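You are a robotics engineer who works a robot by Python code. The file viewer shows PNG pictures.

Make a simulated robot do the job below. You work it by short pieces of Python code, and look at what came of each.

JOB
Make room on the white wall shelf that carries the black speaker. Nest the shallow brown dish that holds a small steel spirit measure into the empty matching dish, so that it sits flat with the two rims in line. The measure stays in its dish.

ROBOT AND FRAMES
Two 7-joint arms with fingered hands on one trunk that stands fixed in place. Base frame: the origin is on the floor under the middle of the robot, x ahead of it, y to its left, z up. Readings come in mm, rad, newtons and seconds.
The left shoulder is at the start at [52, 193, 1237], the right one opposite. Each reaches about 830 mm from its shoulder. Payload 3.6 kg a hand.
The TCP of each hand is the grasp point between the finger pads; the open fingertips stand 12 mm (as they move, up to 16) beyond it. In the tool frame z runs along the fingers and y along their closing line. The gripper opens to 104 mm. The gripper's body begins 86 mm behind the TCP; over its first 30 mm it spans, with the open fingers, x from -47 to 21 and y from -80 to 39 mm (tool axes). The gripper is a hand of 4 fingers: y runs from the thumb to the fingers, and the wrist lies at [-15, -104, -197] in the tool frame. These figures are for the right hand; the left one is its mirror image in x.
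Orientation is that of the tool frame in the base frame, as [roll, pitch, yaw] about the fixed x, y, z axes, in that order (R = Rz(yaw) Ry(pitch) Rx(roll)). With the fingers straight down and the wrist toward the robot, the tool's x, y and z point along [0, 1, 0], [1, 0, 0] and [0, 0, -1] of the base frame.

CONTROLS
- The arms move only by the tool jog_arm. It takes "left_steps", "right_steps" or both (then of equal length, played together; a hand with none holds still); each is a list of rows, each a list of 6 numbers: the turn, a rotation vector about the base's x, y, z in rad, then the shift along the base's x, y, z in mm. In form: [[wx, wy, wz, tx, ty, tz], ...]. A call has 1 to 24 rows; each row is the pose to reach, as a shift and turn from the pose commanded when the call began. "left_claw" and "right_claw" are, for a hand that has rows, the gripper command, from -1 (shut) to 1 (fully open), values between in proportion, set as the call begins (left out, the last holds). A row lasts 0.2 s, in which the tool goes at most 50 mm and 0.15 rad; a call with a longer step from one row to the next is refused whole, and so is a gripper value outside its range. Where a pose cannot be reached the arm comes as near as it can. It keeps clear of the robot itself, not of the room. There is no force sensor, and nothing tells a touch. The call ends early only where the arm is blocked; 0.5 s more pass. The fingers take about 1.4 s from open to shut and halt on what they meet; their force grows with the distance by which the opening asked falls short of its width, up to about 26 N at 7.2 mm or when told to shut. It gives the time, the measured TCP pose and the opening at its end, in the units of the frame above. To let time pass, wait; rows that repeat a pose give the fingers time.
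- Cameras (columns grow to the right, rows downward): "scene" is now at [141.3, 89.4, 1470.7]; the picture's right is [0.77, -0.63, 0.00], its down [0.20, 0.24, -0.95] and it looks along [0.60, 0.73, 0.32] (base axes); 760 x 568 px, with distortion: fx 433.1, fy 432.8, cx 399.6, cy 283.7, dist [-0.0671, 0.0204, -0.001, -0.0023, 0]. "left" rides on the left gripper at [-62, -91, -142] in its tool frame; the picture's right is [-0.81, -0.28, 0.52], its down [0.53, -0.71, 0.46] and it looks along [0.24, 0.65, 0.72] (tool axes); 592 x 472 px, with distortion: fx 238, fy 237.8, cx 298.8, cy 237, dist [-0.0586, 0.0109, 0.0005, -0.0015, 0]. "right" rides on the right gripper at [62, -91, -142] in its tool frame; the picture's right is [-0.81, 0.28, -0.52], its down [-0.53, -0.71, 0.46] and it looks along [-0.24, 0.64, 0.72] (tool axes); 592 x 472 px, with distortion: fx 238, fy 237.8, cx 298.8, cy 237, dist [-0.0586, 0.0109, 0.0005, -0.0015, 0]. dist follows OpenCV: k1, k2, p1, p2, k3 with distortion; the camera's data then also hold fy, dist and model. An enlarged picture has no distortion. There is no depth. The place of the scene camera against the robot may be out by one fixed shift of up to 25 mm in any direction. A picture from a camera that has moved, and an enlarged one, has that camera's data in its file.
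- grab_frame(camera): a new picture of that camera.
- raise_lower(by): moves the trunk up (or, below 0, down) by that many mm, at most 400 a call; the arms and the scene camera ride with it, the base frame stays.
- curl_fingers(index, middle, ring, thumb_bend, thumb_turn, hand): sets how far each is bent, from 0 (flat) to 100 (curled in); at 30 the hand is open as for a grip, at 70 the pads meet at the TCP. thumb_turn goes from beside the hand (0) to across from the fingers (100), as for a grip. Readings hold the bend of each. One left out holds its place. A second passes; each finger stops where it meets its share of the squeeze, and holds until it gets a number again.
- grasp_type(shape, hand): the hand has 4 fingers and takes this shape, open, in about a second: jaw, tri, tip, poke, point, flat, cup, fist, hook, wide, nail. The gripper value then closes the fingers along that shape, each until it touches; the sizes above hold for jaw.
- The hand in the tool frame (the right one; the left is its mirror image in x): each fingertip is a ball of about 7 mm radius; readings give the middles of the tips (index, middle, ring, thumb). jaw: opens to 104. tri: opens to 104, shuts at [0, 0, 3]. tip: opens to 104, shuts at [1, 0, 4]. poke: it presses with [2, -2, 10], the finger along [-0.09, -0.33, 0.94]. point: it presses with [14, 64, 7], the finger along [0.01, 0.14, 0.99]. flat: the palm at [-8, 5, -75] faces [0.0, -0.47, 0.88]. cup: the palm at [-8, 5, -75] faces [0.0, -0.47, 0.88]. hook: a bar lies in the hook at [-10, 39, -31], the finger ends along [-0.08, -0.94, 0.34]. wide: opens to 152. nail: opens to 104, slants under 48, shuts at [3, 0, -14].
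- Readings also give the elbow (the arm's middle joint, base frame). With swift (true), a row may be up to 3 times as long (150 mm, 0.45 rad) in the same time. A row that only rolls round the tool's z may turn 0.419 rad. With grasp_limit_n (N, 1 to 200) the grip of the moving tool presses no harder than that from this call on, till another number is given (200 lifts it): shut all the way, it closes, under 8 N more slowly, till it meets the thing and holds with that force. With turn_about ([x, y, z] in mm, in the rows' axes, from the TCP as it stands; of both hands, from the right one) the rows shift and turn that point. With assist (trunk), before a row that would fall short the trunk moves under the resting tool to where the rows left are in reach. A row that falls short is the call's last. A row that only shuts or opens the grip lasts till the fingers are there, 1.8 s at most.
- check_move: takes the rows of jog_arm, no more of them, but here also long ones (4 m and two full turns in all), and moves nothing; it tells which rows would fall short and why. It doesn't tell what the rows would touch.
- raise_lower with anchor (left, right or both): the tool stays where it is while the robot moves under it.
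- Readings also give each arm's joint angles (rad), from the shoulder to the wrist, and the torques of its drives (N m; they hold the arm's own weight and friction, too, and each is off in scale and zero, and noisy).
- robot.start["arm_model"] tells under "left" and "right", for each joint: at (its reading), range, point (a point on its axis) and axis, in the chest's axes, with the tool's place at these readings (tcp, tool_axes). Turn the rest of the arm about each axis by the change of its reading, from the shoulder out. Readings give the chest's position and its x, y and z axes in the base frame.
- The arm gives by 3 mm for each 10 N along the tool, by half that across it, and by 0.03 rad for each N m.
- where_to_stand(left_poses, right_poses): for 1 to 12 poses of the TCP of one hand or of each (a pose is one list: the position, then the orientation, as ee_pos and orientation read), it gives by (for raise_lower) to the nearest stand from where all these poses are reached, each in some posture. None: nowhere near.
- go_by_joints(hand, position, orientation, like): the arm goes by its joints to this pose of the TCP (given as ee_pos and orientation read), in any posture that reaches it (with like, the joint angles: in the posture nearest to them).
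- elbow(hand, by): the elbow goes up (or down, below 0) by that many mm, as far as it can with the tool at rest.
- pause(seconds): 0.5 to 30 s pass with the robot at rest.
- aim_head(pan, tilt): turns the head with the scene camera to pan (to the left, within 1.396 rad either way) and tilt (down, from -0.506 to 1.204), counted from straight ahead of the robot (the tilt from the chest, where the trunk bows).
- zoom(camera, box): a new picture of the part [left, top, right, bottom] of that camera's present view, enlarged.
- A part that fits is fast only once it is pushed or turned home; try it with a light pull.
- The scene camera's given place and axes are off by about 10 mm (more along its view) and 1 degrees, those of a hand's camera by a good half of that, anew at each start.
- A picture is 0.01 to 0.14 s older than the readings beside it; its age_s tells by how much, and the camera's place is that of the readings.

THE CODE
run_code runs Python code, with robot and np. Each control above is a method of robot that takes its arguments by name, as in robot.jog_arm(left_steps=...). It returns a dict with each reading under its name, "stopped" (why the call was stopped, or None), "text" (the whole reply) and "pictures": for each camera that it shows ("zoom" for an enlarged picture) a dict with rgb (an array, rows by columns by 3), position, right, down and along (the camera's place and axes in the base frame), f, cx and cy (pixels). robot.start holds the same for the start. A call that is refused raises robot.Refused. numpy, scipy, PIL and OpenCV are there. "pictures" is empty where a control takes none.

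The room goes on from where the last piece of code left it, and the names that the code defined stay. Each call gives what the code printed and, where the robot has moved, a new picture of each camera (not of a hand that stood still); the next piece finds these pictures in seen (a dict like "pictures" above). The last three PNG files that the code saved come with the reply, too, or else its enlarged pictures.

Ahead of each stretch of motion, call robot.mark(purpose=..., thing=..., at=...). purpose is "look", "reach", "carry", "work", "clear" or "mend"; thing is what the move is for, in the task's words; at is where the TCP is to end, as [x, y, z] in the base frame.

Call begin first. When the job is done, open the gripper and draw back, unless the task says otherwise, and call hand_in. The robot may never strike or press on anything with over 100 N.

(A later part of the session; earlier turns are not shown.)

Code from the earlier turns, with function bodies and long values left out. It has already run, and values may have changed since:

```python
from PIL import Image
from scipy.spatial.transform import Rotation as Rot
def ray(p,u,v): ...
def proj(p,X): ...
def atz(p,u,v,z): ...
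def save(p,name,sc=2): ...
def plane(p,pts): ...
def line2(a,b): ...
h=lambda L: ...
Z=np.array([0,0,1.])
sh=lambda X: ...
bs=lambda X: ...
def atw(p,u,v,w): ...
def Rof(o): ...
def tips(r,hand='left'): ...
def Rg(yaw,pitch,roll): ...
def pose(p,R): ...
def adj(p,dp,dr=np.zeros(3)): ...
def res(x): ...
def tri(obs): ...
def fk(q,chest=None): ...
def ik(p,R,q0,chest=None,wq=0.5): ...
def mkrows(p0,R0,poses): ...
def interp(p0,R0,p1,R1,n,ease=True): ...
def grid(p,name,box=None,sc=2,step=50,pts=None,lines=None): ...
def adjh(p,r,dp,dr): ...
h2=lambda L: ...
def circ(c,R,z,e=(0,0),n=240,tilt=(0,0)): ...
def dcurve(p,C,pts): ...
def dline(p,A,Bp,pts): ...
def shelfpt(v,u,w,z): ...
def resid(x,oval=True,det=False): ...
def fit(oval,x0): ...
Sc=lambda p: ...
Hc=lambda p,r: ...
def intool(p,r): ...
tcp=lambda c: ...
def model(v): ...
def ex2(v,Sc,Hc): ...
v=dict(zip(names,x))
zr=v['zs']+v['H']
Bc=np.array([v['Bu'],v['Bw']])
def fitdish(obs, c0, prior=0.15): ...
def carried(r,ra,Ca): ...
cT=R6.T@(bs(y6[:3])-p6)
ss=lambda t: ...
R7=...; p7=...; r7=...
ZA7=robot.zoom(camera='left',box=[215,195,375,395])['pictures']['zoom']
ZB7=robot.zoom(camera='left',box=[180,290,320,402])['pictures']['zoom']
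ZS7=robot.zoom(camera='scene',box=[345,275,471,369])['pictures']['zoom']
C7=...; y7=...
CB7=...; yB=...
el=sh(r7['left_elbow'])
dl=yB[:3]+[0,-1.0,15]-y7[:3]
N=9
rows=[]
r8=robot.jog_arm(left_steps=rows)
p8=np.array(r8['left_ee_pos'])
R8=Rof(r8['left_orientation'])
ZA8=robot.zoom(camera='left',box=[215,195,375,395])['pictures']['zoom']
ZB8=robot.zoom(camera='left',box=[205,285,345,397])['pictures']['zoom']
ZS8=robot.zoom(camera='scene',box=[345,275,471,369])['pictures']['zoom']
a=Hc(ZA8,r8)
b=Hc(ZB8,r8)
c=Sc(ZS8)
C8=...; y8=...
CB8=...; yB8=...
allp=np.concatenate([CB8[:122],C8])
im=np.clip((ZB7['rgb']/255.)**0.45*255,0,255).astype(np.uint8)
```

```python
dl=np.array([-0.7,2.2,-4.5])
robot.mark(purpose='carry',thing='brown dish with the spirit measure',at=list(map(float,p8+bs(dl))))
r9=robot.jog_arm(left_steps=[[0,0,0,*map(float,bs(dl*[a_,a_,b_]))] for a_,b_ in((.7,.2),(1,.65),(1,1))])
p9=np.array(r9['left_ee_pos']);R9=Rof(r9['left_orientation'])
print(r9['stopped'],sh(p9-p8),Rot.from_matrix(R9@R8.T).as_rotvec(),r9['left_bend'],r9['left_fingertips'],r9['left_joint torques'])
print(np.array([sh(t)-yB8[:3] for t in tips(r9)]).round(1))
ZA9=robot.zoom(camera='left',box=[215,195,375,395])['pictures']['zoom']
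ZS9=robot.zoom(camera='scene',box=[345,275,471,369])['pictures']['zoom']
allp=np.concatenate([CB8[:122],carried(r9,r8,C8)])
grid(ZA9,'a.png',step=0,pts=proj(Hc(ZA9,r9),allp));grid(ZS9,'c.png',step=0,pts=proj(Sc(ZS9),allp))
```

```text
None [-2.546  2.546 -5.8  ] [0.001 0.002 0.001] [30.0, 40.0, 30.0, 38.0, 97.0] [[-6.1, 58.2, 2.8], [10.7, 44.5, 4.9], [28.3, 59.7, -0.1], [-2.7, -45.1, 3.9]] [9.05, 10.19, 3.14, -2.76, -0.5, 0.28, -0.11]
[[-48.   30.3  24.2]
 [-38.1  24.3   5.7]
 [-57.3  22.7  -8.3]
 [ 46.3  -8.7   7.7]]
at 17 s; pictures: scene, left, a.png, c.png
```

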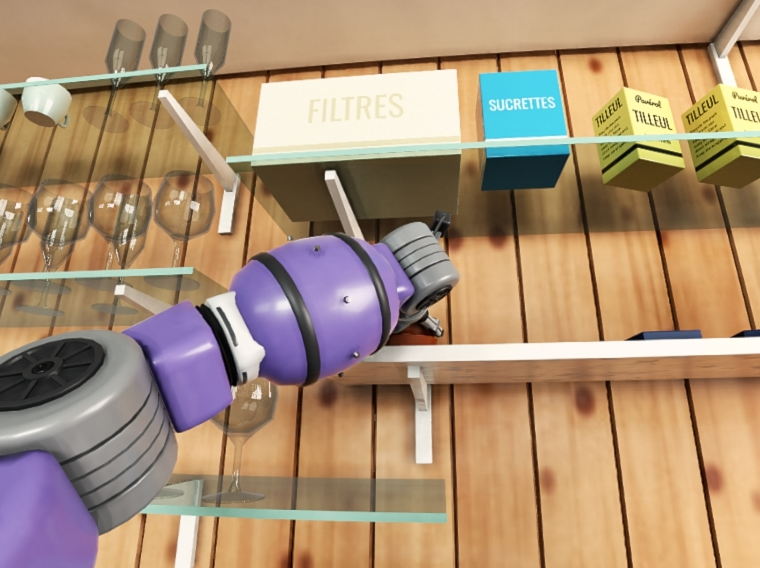

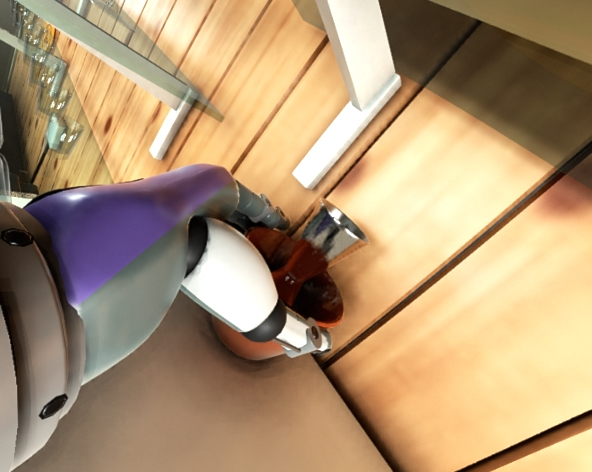

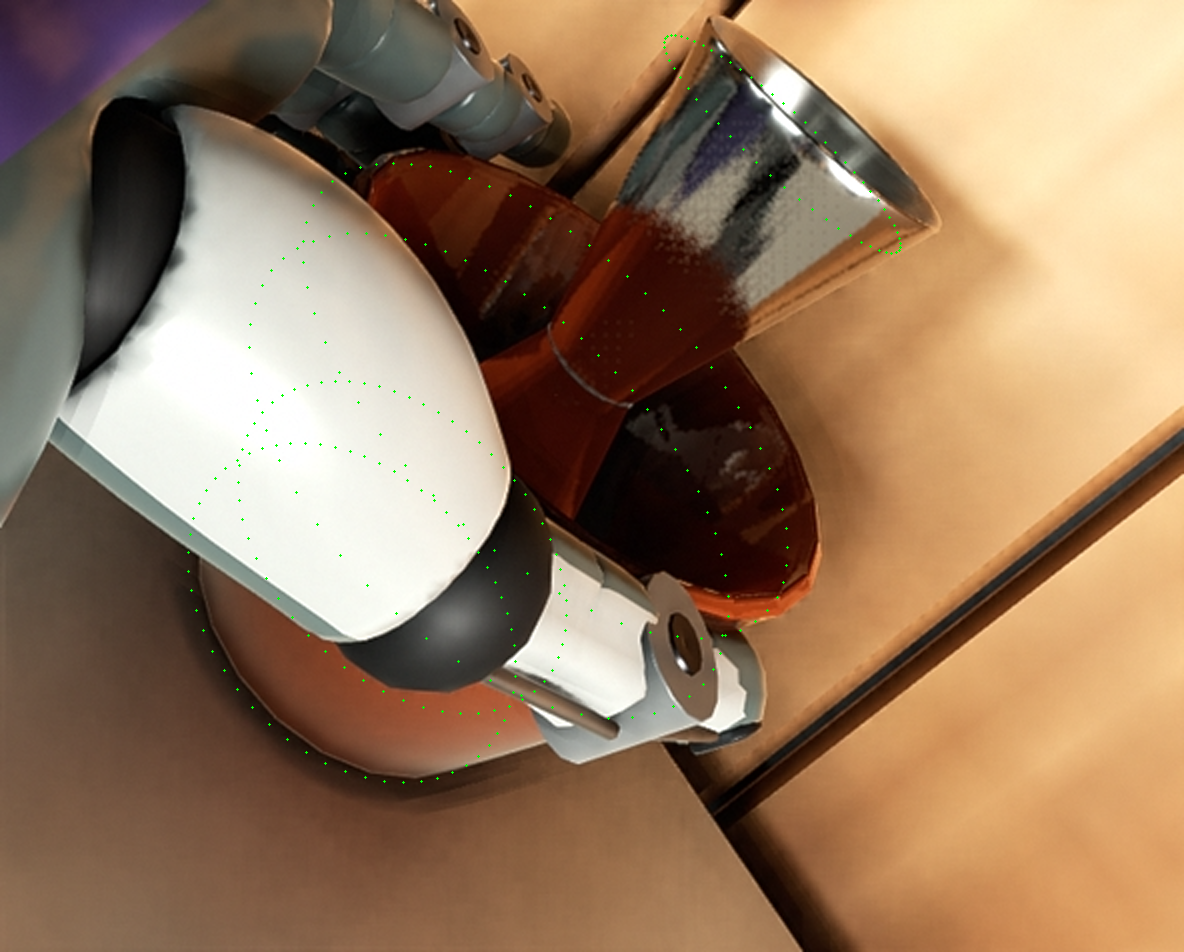

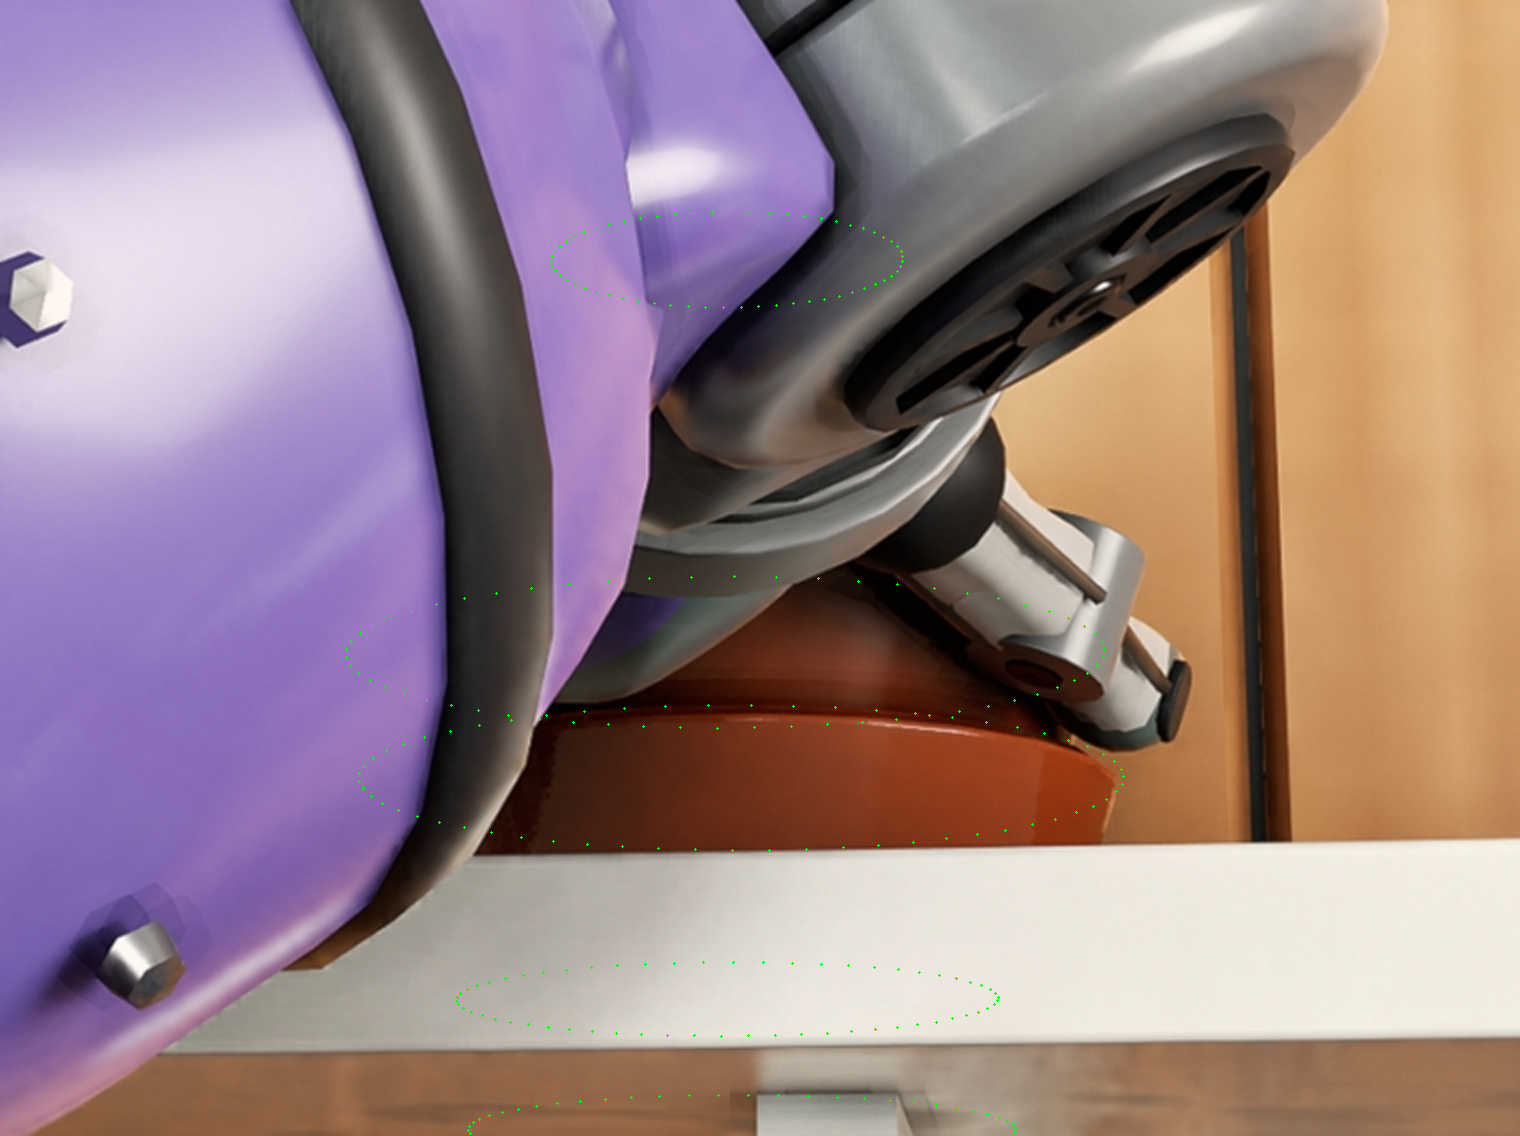

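```python
a=Hc(ZA9,r9);c=Sc(ZS9)
y9,C9=fitdish([(a,'rim',h2([(369,172),(390,154),(425,148),(470,156),(540,182),(600,218),(737,350),(772,398),(800,450),(817,505),(821,552),(813,595),(780,620),(745,626)])),
 (a,'jig',h2([(708,20),(722,16),(765,38),(825,87),(885,145),(925,195),(940,222),(925,229),(870,200),(800,140),(735,72)]))],y8[:3],prior=.05)
yB9,CB9=fitdish([(a,'base',h2([(199,580),(212,630),(240,680),(280,722),(325,754),(375,773),(415,777)])),(a,'side',h2([(480,761),(540,744)])),
 (c,'rim',h2([(560,714),(740,705),(900,712),(1020,729),(1073,749),(1110,770),(1117,784)])),
 (c,'side',h2([(1102,842)]))],yB[:3],prior=.03)
print('A-B',y9[:3]-yB9[:3]);print(np.array([sh(t)-y9[:3] for t in tips(r9)]).round(1))
grid(ZA9,'a.png',step=0,pts=proj(a,np.concatenate([CB9[:122],C9])))
```

```text
rim centre [  -1.3  757.5 1604.5] slope u,w deg [-0.5  0.9] jig off [-0.9  0.5] sd [0.3 0.8 0.3 0.7 0.7 0.8 1.3] rms 0.4
rim centre [  -2.4  757.4 1582.9] slope u,w deg [ 0.2 -1.5] jig off [0. 0.] sd [0.3 0.8 0.5 1.1 1.6 1.5 1.5] rms 0.34
A-B [ 1.057  0.032 21.545]
[[-48.5  27.8   3.3]
 [-38.6  21.8 -15.1]
 [-57.7  20.2 -29.1]
 [ 45.8 -11.1 -13.2]]
at 17 s; pictures: a.png
```

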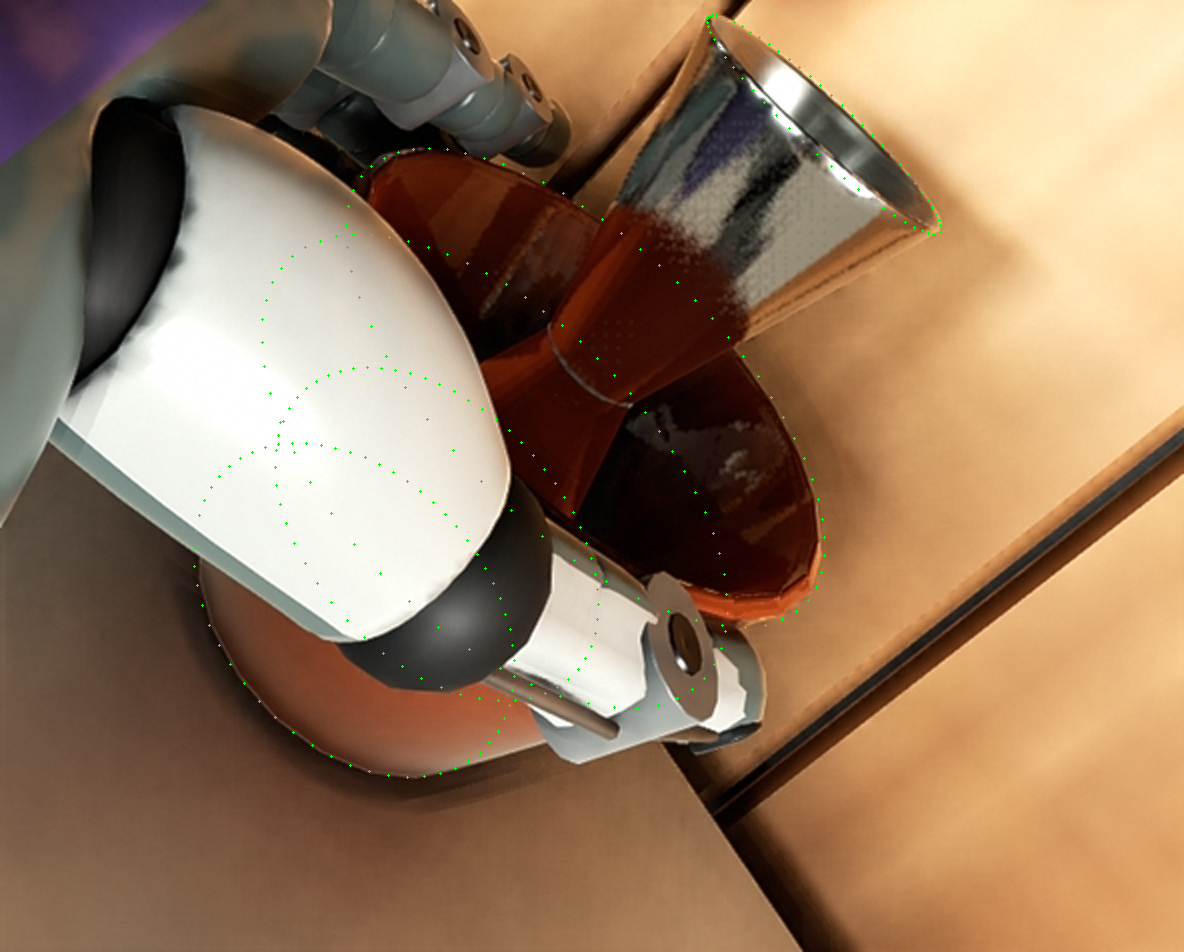

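```python
robot.mark(purpose='clear',thing='brown dish with the spirit measure',at=list(map(float,bs([-25,505,1628]))))
r10=robot.curl_fingers(hand='left',index=25,middle=25,thumb_bend=24)
print(r10['stopped'],r10['left_bend'],r10['left_fingertips'],sh(r10['left_ee_pos']))
print(np.array([sh(t)-y9[:3] for t in tips(r10)]).round(1))
ZA10=robot.zoom(camera='left',box=[215,195,375,395])['pictures']['zoom']
ZS10=robot.zoom(camera='scene',box=[345,275,471,369])['pictures']['zoom']
allp=np.concatenate([CB9[:122],C9])
grid(ZA10,'a.png',step=0,pts=proj(Hc(ZA10,r10),allp));grid(ZS10,'c.png',step=0,pts=proj(Sc(ZS10),allp))
```

```text
None [27.0, 26.0, 30.0, 23.0, 98.0] [[-7.8, 61.8, 0.6], [10.6, 66.7, 2.9], [28.3, 59.7, -0.1], [1.9, -64.3, 0.1]] [   1.838  761.264 1595.6  ]
[[-51.6  29.2   6.2]
 [-59.   30.2 -11.5]
 [-57.1  22.  -28.8]
 [ 61.7 -21.  -18.7]]
at 19 s; pictures: scene, left, a.png, c.png
```

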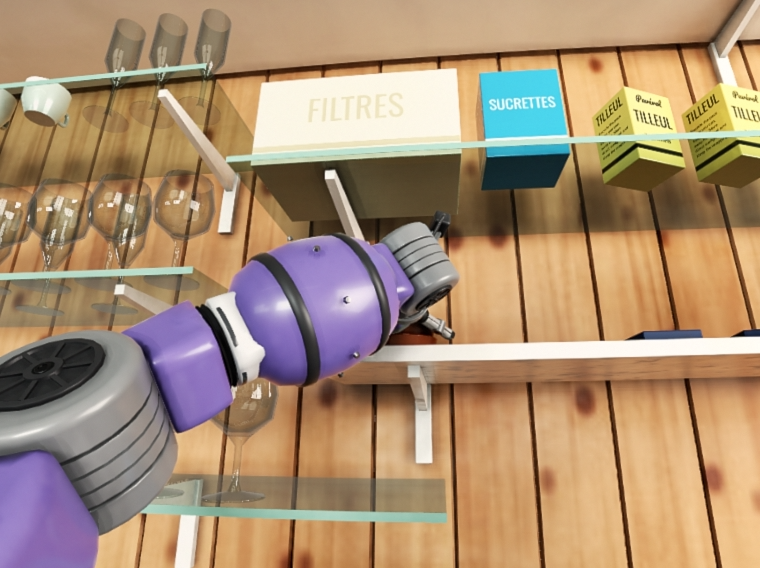

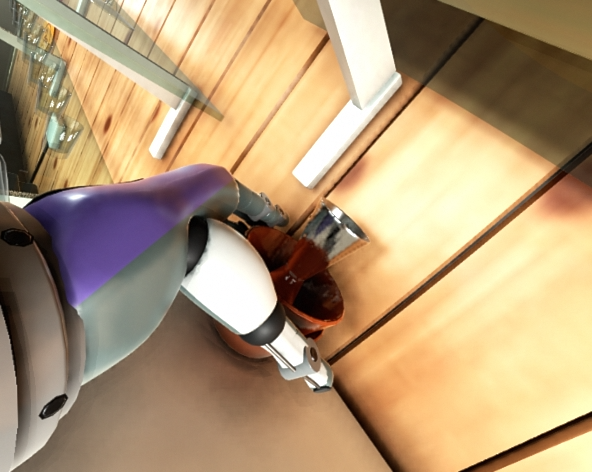

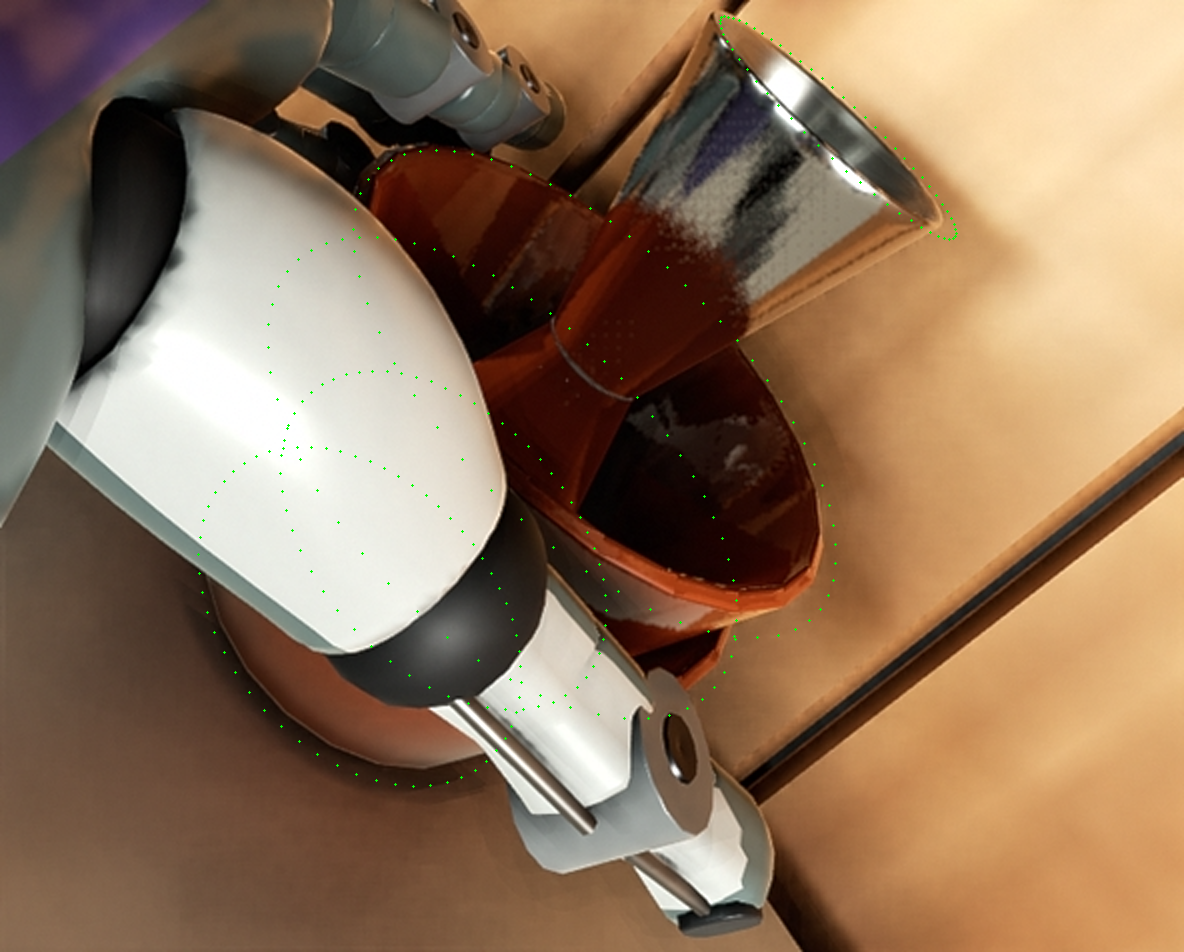

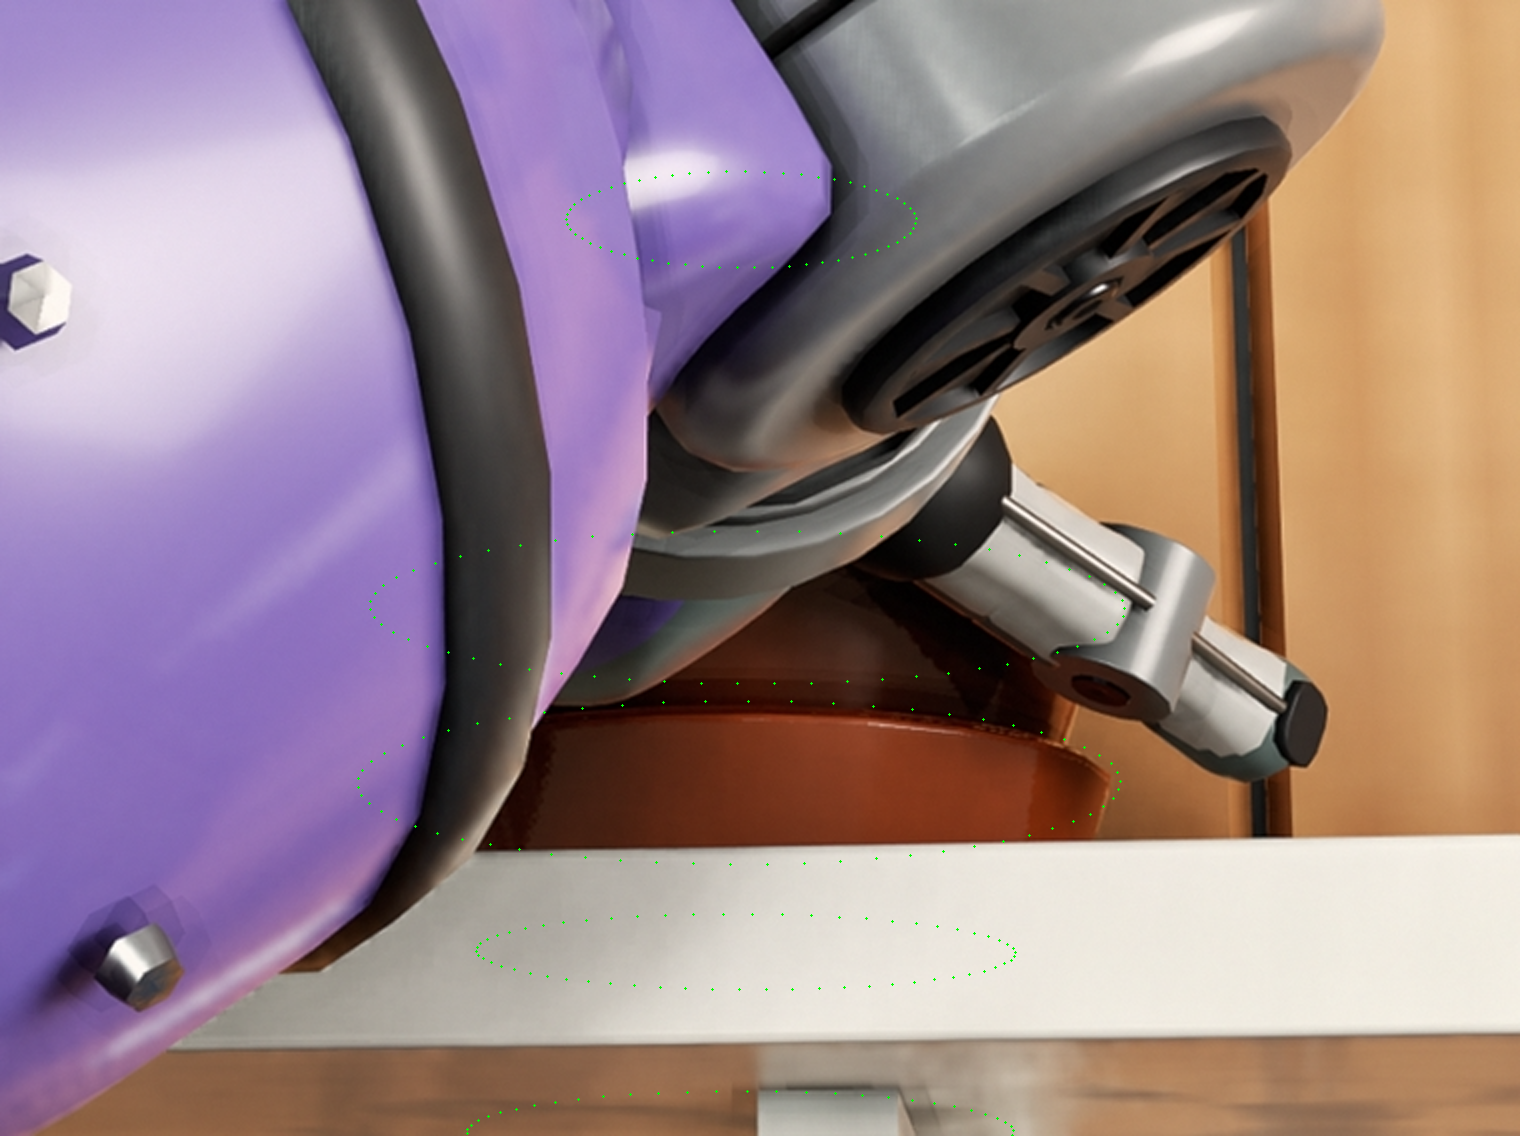

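```python
p10=np.array(r10['left_ee_pos']);R10=Rof(r10['left_orientation'])
s0=sh(p10);s3=np.array([-35,500,1625.])
f10=sh(R10[:,2]);f10[2]=0;f10/=np.linalg.norm(f10)
s1=s0-f10*75+[0,0,28];s2=s3+[0,90,0]
Rf=Rg(32,16,10);rv=Rot.from_matrix(Rf@R10.T).as_rotvec()
N=15;path=[]
for i in range(1,N+1):
    t=ss(i/N);c=(1-t)**3*s0+3*(1-t)**2*t*s1+3*(1-t)*t*t*s2+t**3*s3
    path.append((bs(c),Rot.from_rotvec(rv*ss((t-.35)/.65)).as_matrix()@R10))
    P,R=path[-1];T=np.array([sh(P+R@np.array(k)) for k in r10['left_fingertips']])
    print(c.round(),'tip radial',np.linalg.norm(T[:,:2]-y9[:2],axis=1).round(),'cam',sh(P+R@[-85,-91,-165]).round())
rows=mkrows(p10,R10,path)
ck=robot.check_move(left_steps=rows);print(ck['text'])
if 'every row is in reach' in ck['text']:
    robot.mark(purpose='clear',thing='brown dish with the spirit measure',at=list(map(float,path[-1][0])))
    r11=robot.jog_arm(left_steps=rows);print(r11['stopped'],sh(r11['left_ee_pos']))
```

```text
[   1.  759. 1597.] tip radial [59. 66. 61. 65.] cam [  43.  587. 1704.]
[  -2.  751. 1599.] tip radial [59. 66. 62. 66.] cam [  41.  580. 1707.]
[  -6.  738. 1604.] tip radial [60. 67. 65. 69.] cam [  36.  567. 1711.]
[ -11.  722. 1608.] tip radial [65. 72. 72. 78.] cam [  32.  551. 1716.]
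[ -16.  701. 1612.] tip radial [76. 82. 84. 92.] cam [  27.  530. 1720.]
[ -21.  678. 1616.] tip radial [ 92.  97. 101. 112.] cam [  22.  506. 1724.]
[ -25.  652. 1620.] tip radial [111. 116. 121. 136.] cam [  16.  480. 1727.]
[ -28.  624. 1622.] tip radial [132. 136. 142. 163.] cam [   8.  452. 1730.]
[ -31.  597. 1623.] tip radial [153. 156. 163. 192.] cam [  -1.  424. 1732.]
[ -33.  572. 1624.] tip radial [174. 176. 184. 220.] cam [  -9.  398. 1734.]
[ -34.  548. 1625.] tip radial [193. 195. 203. 245.] cam [ -15.  374. 1735.]
[ -35.  528. 1625.] tip radial [210. 211. 220. 265.] cam [ -18.  354. 1735.]
[ -35.  513. 1625.] tip radial [223. 225. 233. 281.] cam [ -20.  339. 1736.]
[ -35.  503. 1625.] tip radial [232. 233. 242. 291.] cam [ -21.  329. 1736.]
[ -35.  500. 1625.] tip radial [236. 237. 245. 294.] cam [ -21.  326. 1736.]
every row is in reach
left fingertips at the last pose, as now bent (base frame): [[321.0, 437.0, 1641.0], [316.0, 445.0, 1624.0], [310.0, 439.0, 1608.0], [339.0, 316.0, 1612.0]]
None [ -35.921  499.354 1625.7  ]
at 22 s; pictures: scene, left
```

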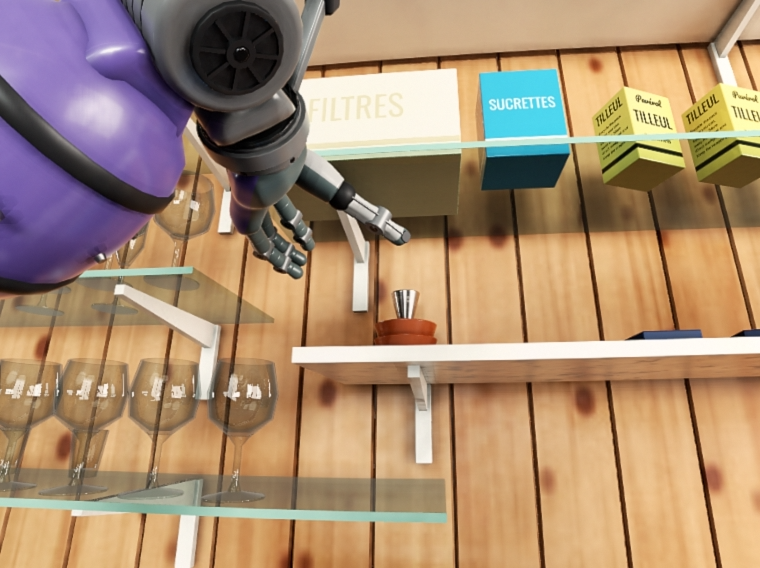

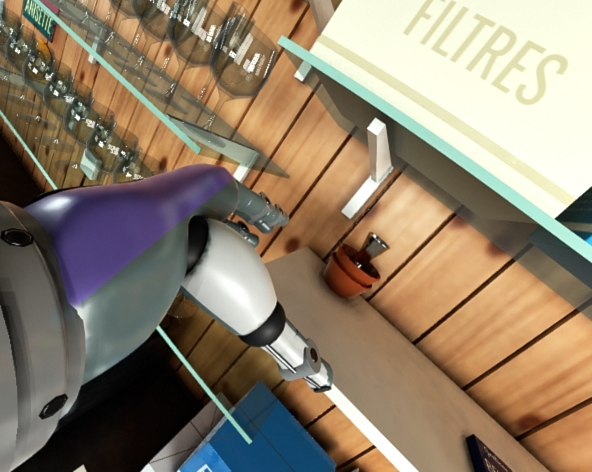

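```python
ZA11=robot.zoom(camera='left',box=[305,225,405,305])['pictures']['zoom']
ZS11=robot.zoom(camera='scene',box=[343,270,469,364])['pictures']['zoom']
grid(ZA11,'a.png',step=0);grid(ZS11,'c.png',step=0)
```

```text
at 22 s; pictures: a.png, c.png
```

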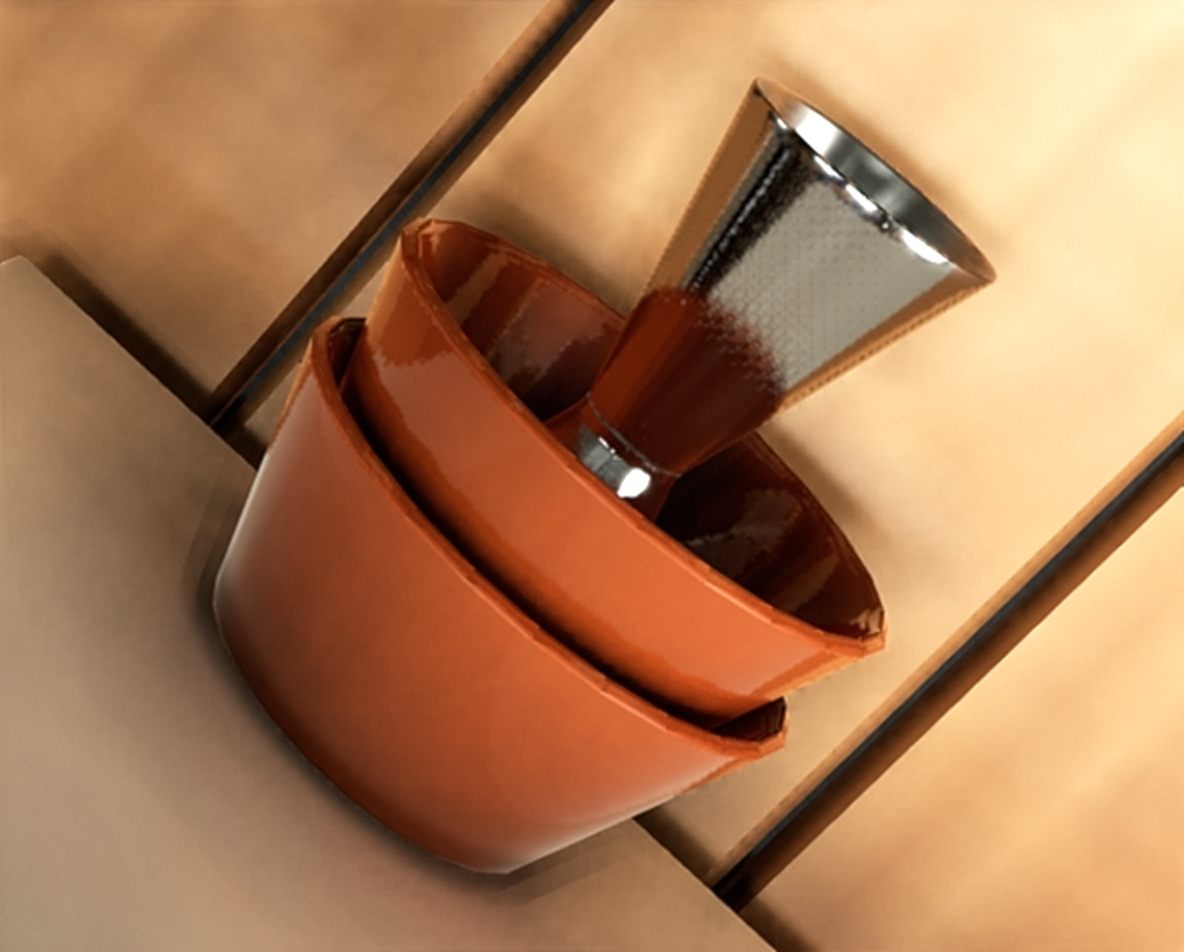

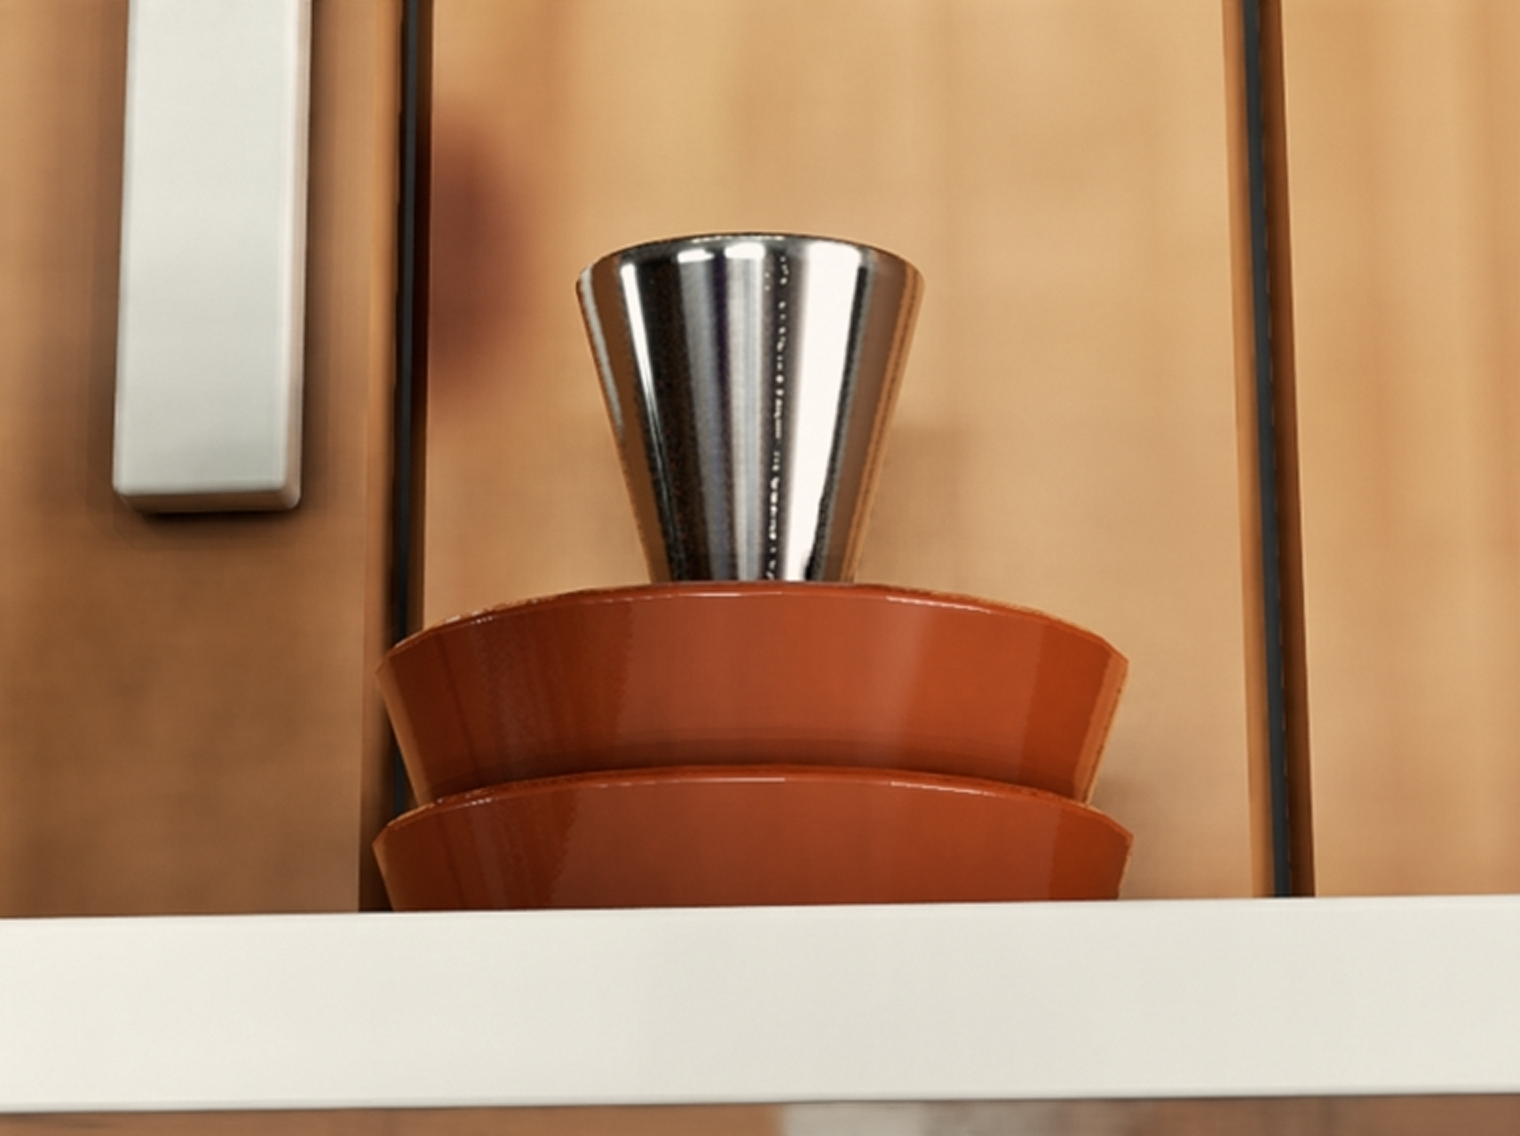

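```python
a=Hc(ZA11,r11);c=Sc(ZS11)
yA,_=fitdish([(a,'rim',h2([(400,233),(425,217),(465,222),(530,255),(620,314),(757,433),(805,483),(855,548),(880,598),(886,645),(865,657),(810,642),(705,582),(600,490),(500,395),(430,310)])),
 (a,'jig',h2([(753,80),(770,79),(830,116),(900,172),(965,235),(996,275)])),
 (c,'rim',h2([(375,672),(387,650),(440,620),(530,596),(640,584),(760,581),(900,587),(1020,604),(1100,635),(1128,660)])),
 (c,'jig',h2([(576,285),(595,262),(660,240),(750,231),(840,238),(905,258),(924,280)]))],y9[:3])
yL,_=fitdish([(a,'rim',h2([(312,335),(330,317),(786,705),(785,745),(760,757),(705,745),(605,690),(500,603),(400,503),(335,415)])),
 (a,'base',h2([(213,600),(228,652),(275,725),(345,797),(415,848),(480,872),(510,872)])),
 (c,'rim',h2([(373,848),(385,826),(435,799),(530,777),(640,767),(760,764),(900,768),(1020,785),(1105,813),(1134,836)]))],yB9[:3])
print('upper-lower',yA[:3]-yL[:3],'rel tilt deg',np.degrees((yA[3:5]-yL[3:5])/100),'lower moved',yL[:2]-Bc)
```

```text
rim centre [  -3.3  758.2 1604.6] slope u,w deg [ 0.2 -0.3] jig off [-0.2  0.5] sd [0.2 0.5 0.1 0.4 0.4 0.4 0.8] rms 0.46
rim centre [  -3.2  758.1 1583. ] slope u,w deg [ 0.1 -1.2] jig off [0. 0.] sd [0.2 0.4 0.3 0.5 0.8 1.5 1.5] rms 0.36
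upper-lower [-0.101  0.121 21.599] rel tilt deg [0.076 0.877] lower moved [-0.874  3.769]
at 22 s; pictures: none, as the robot has not moved
```

Request:
hand_in()

```text
Handed in.
```

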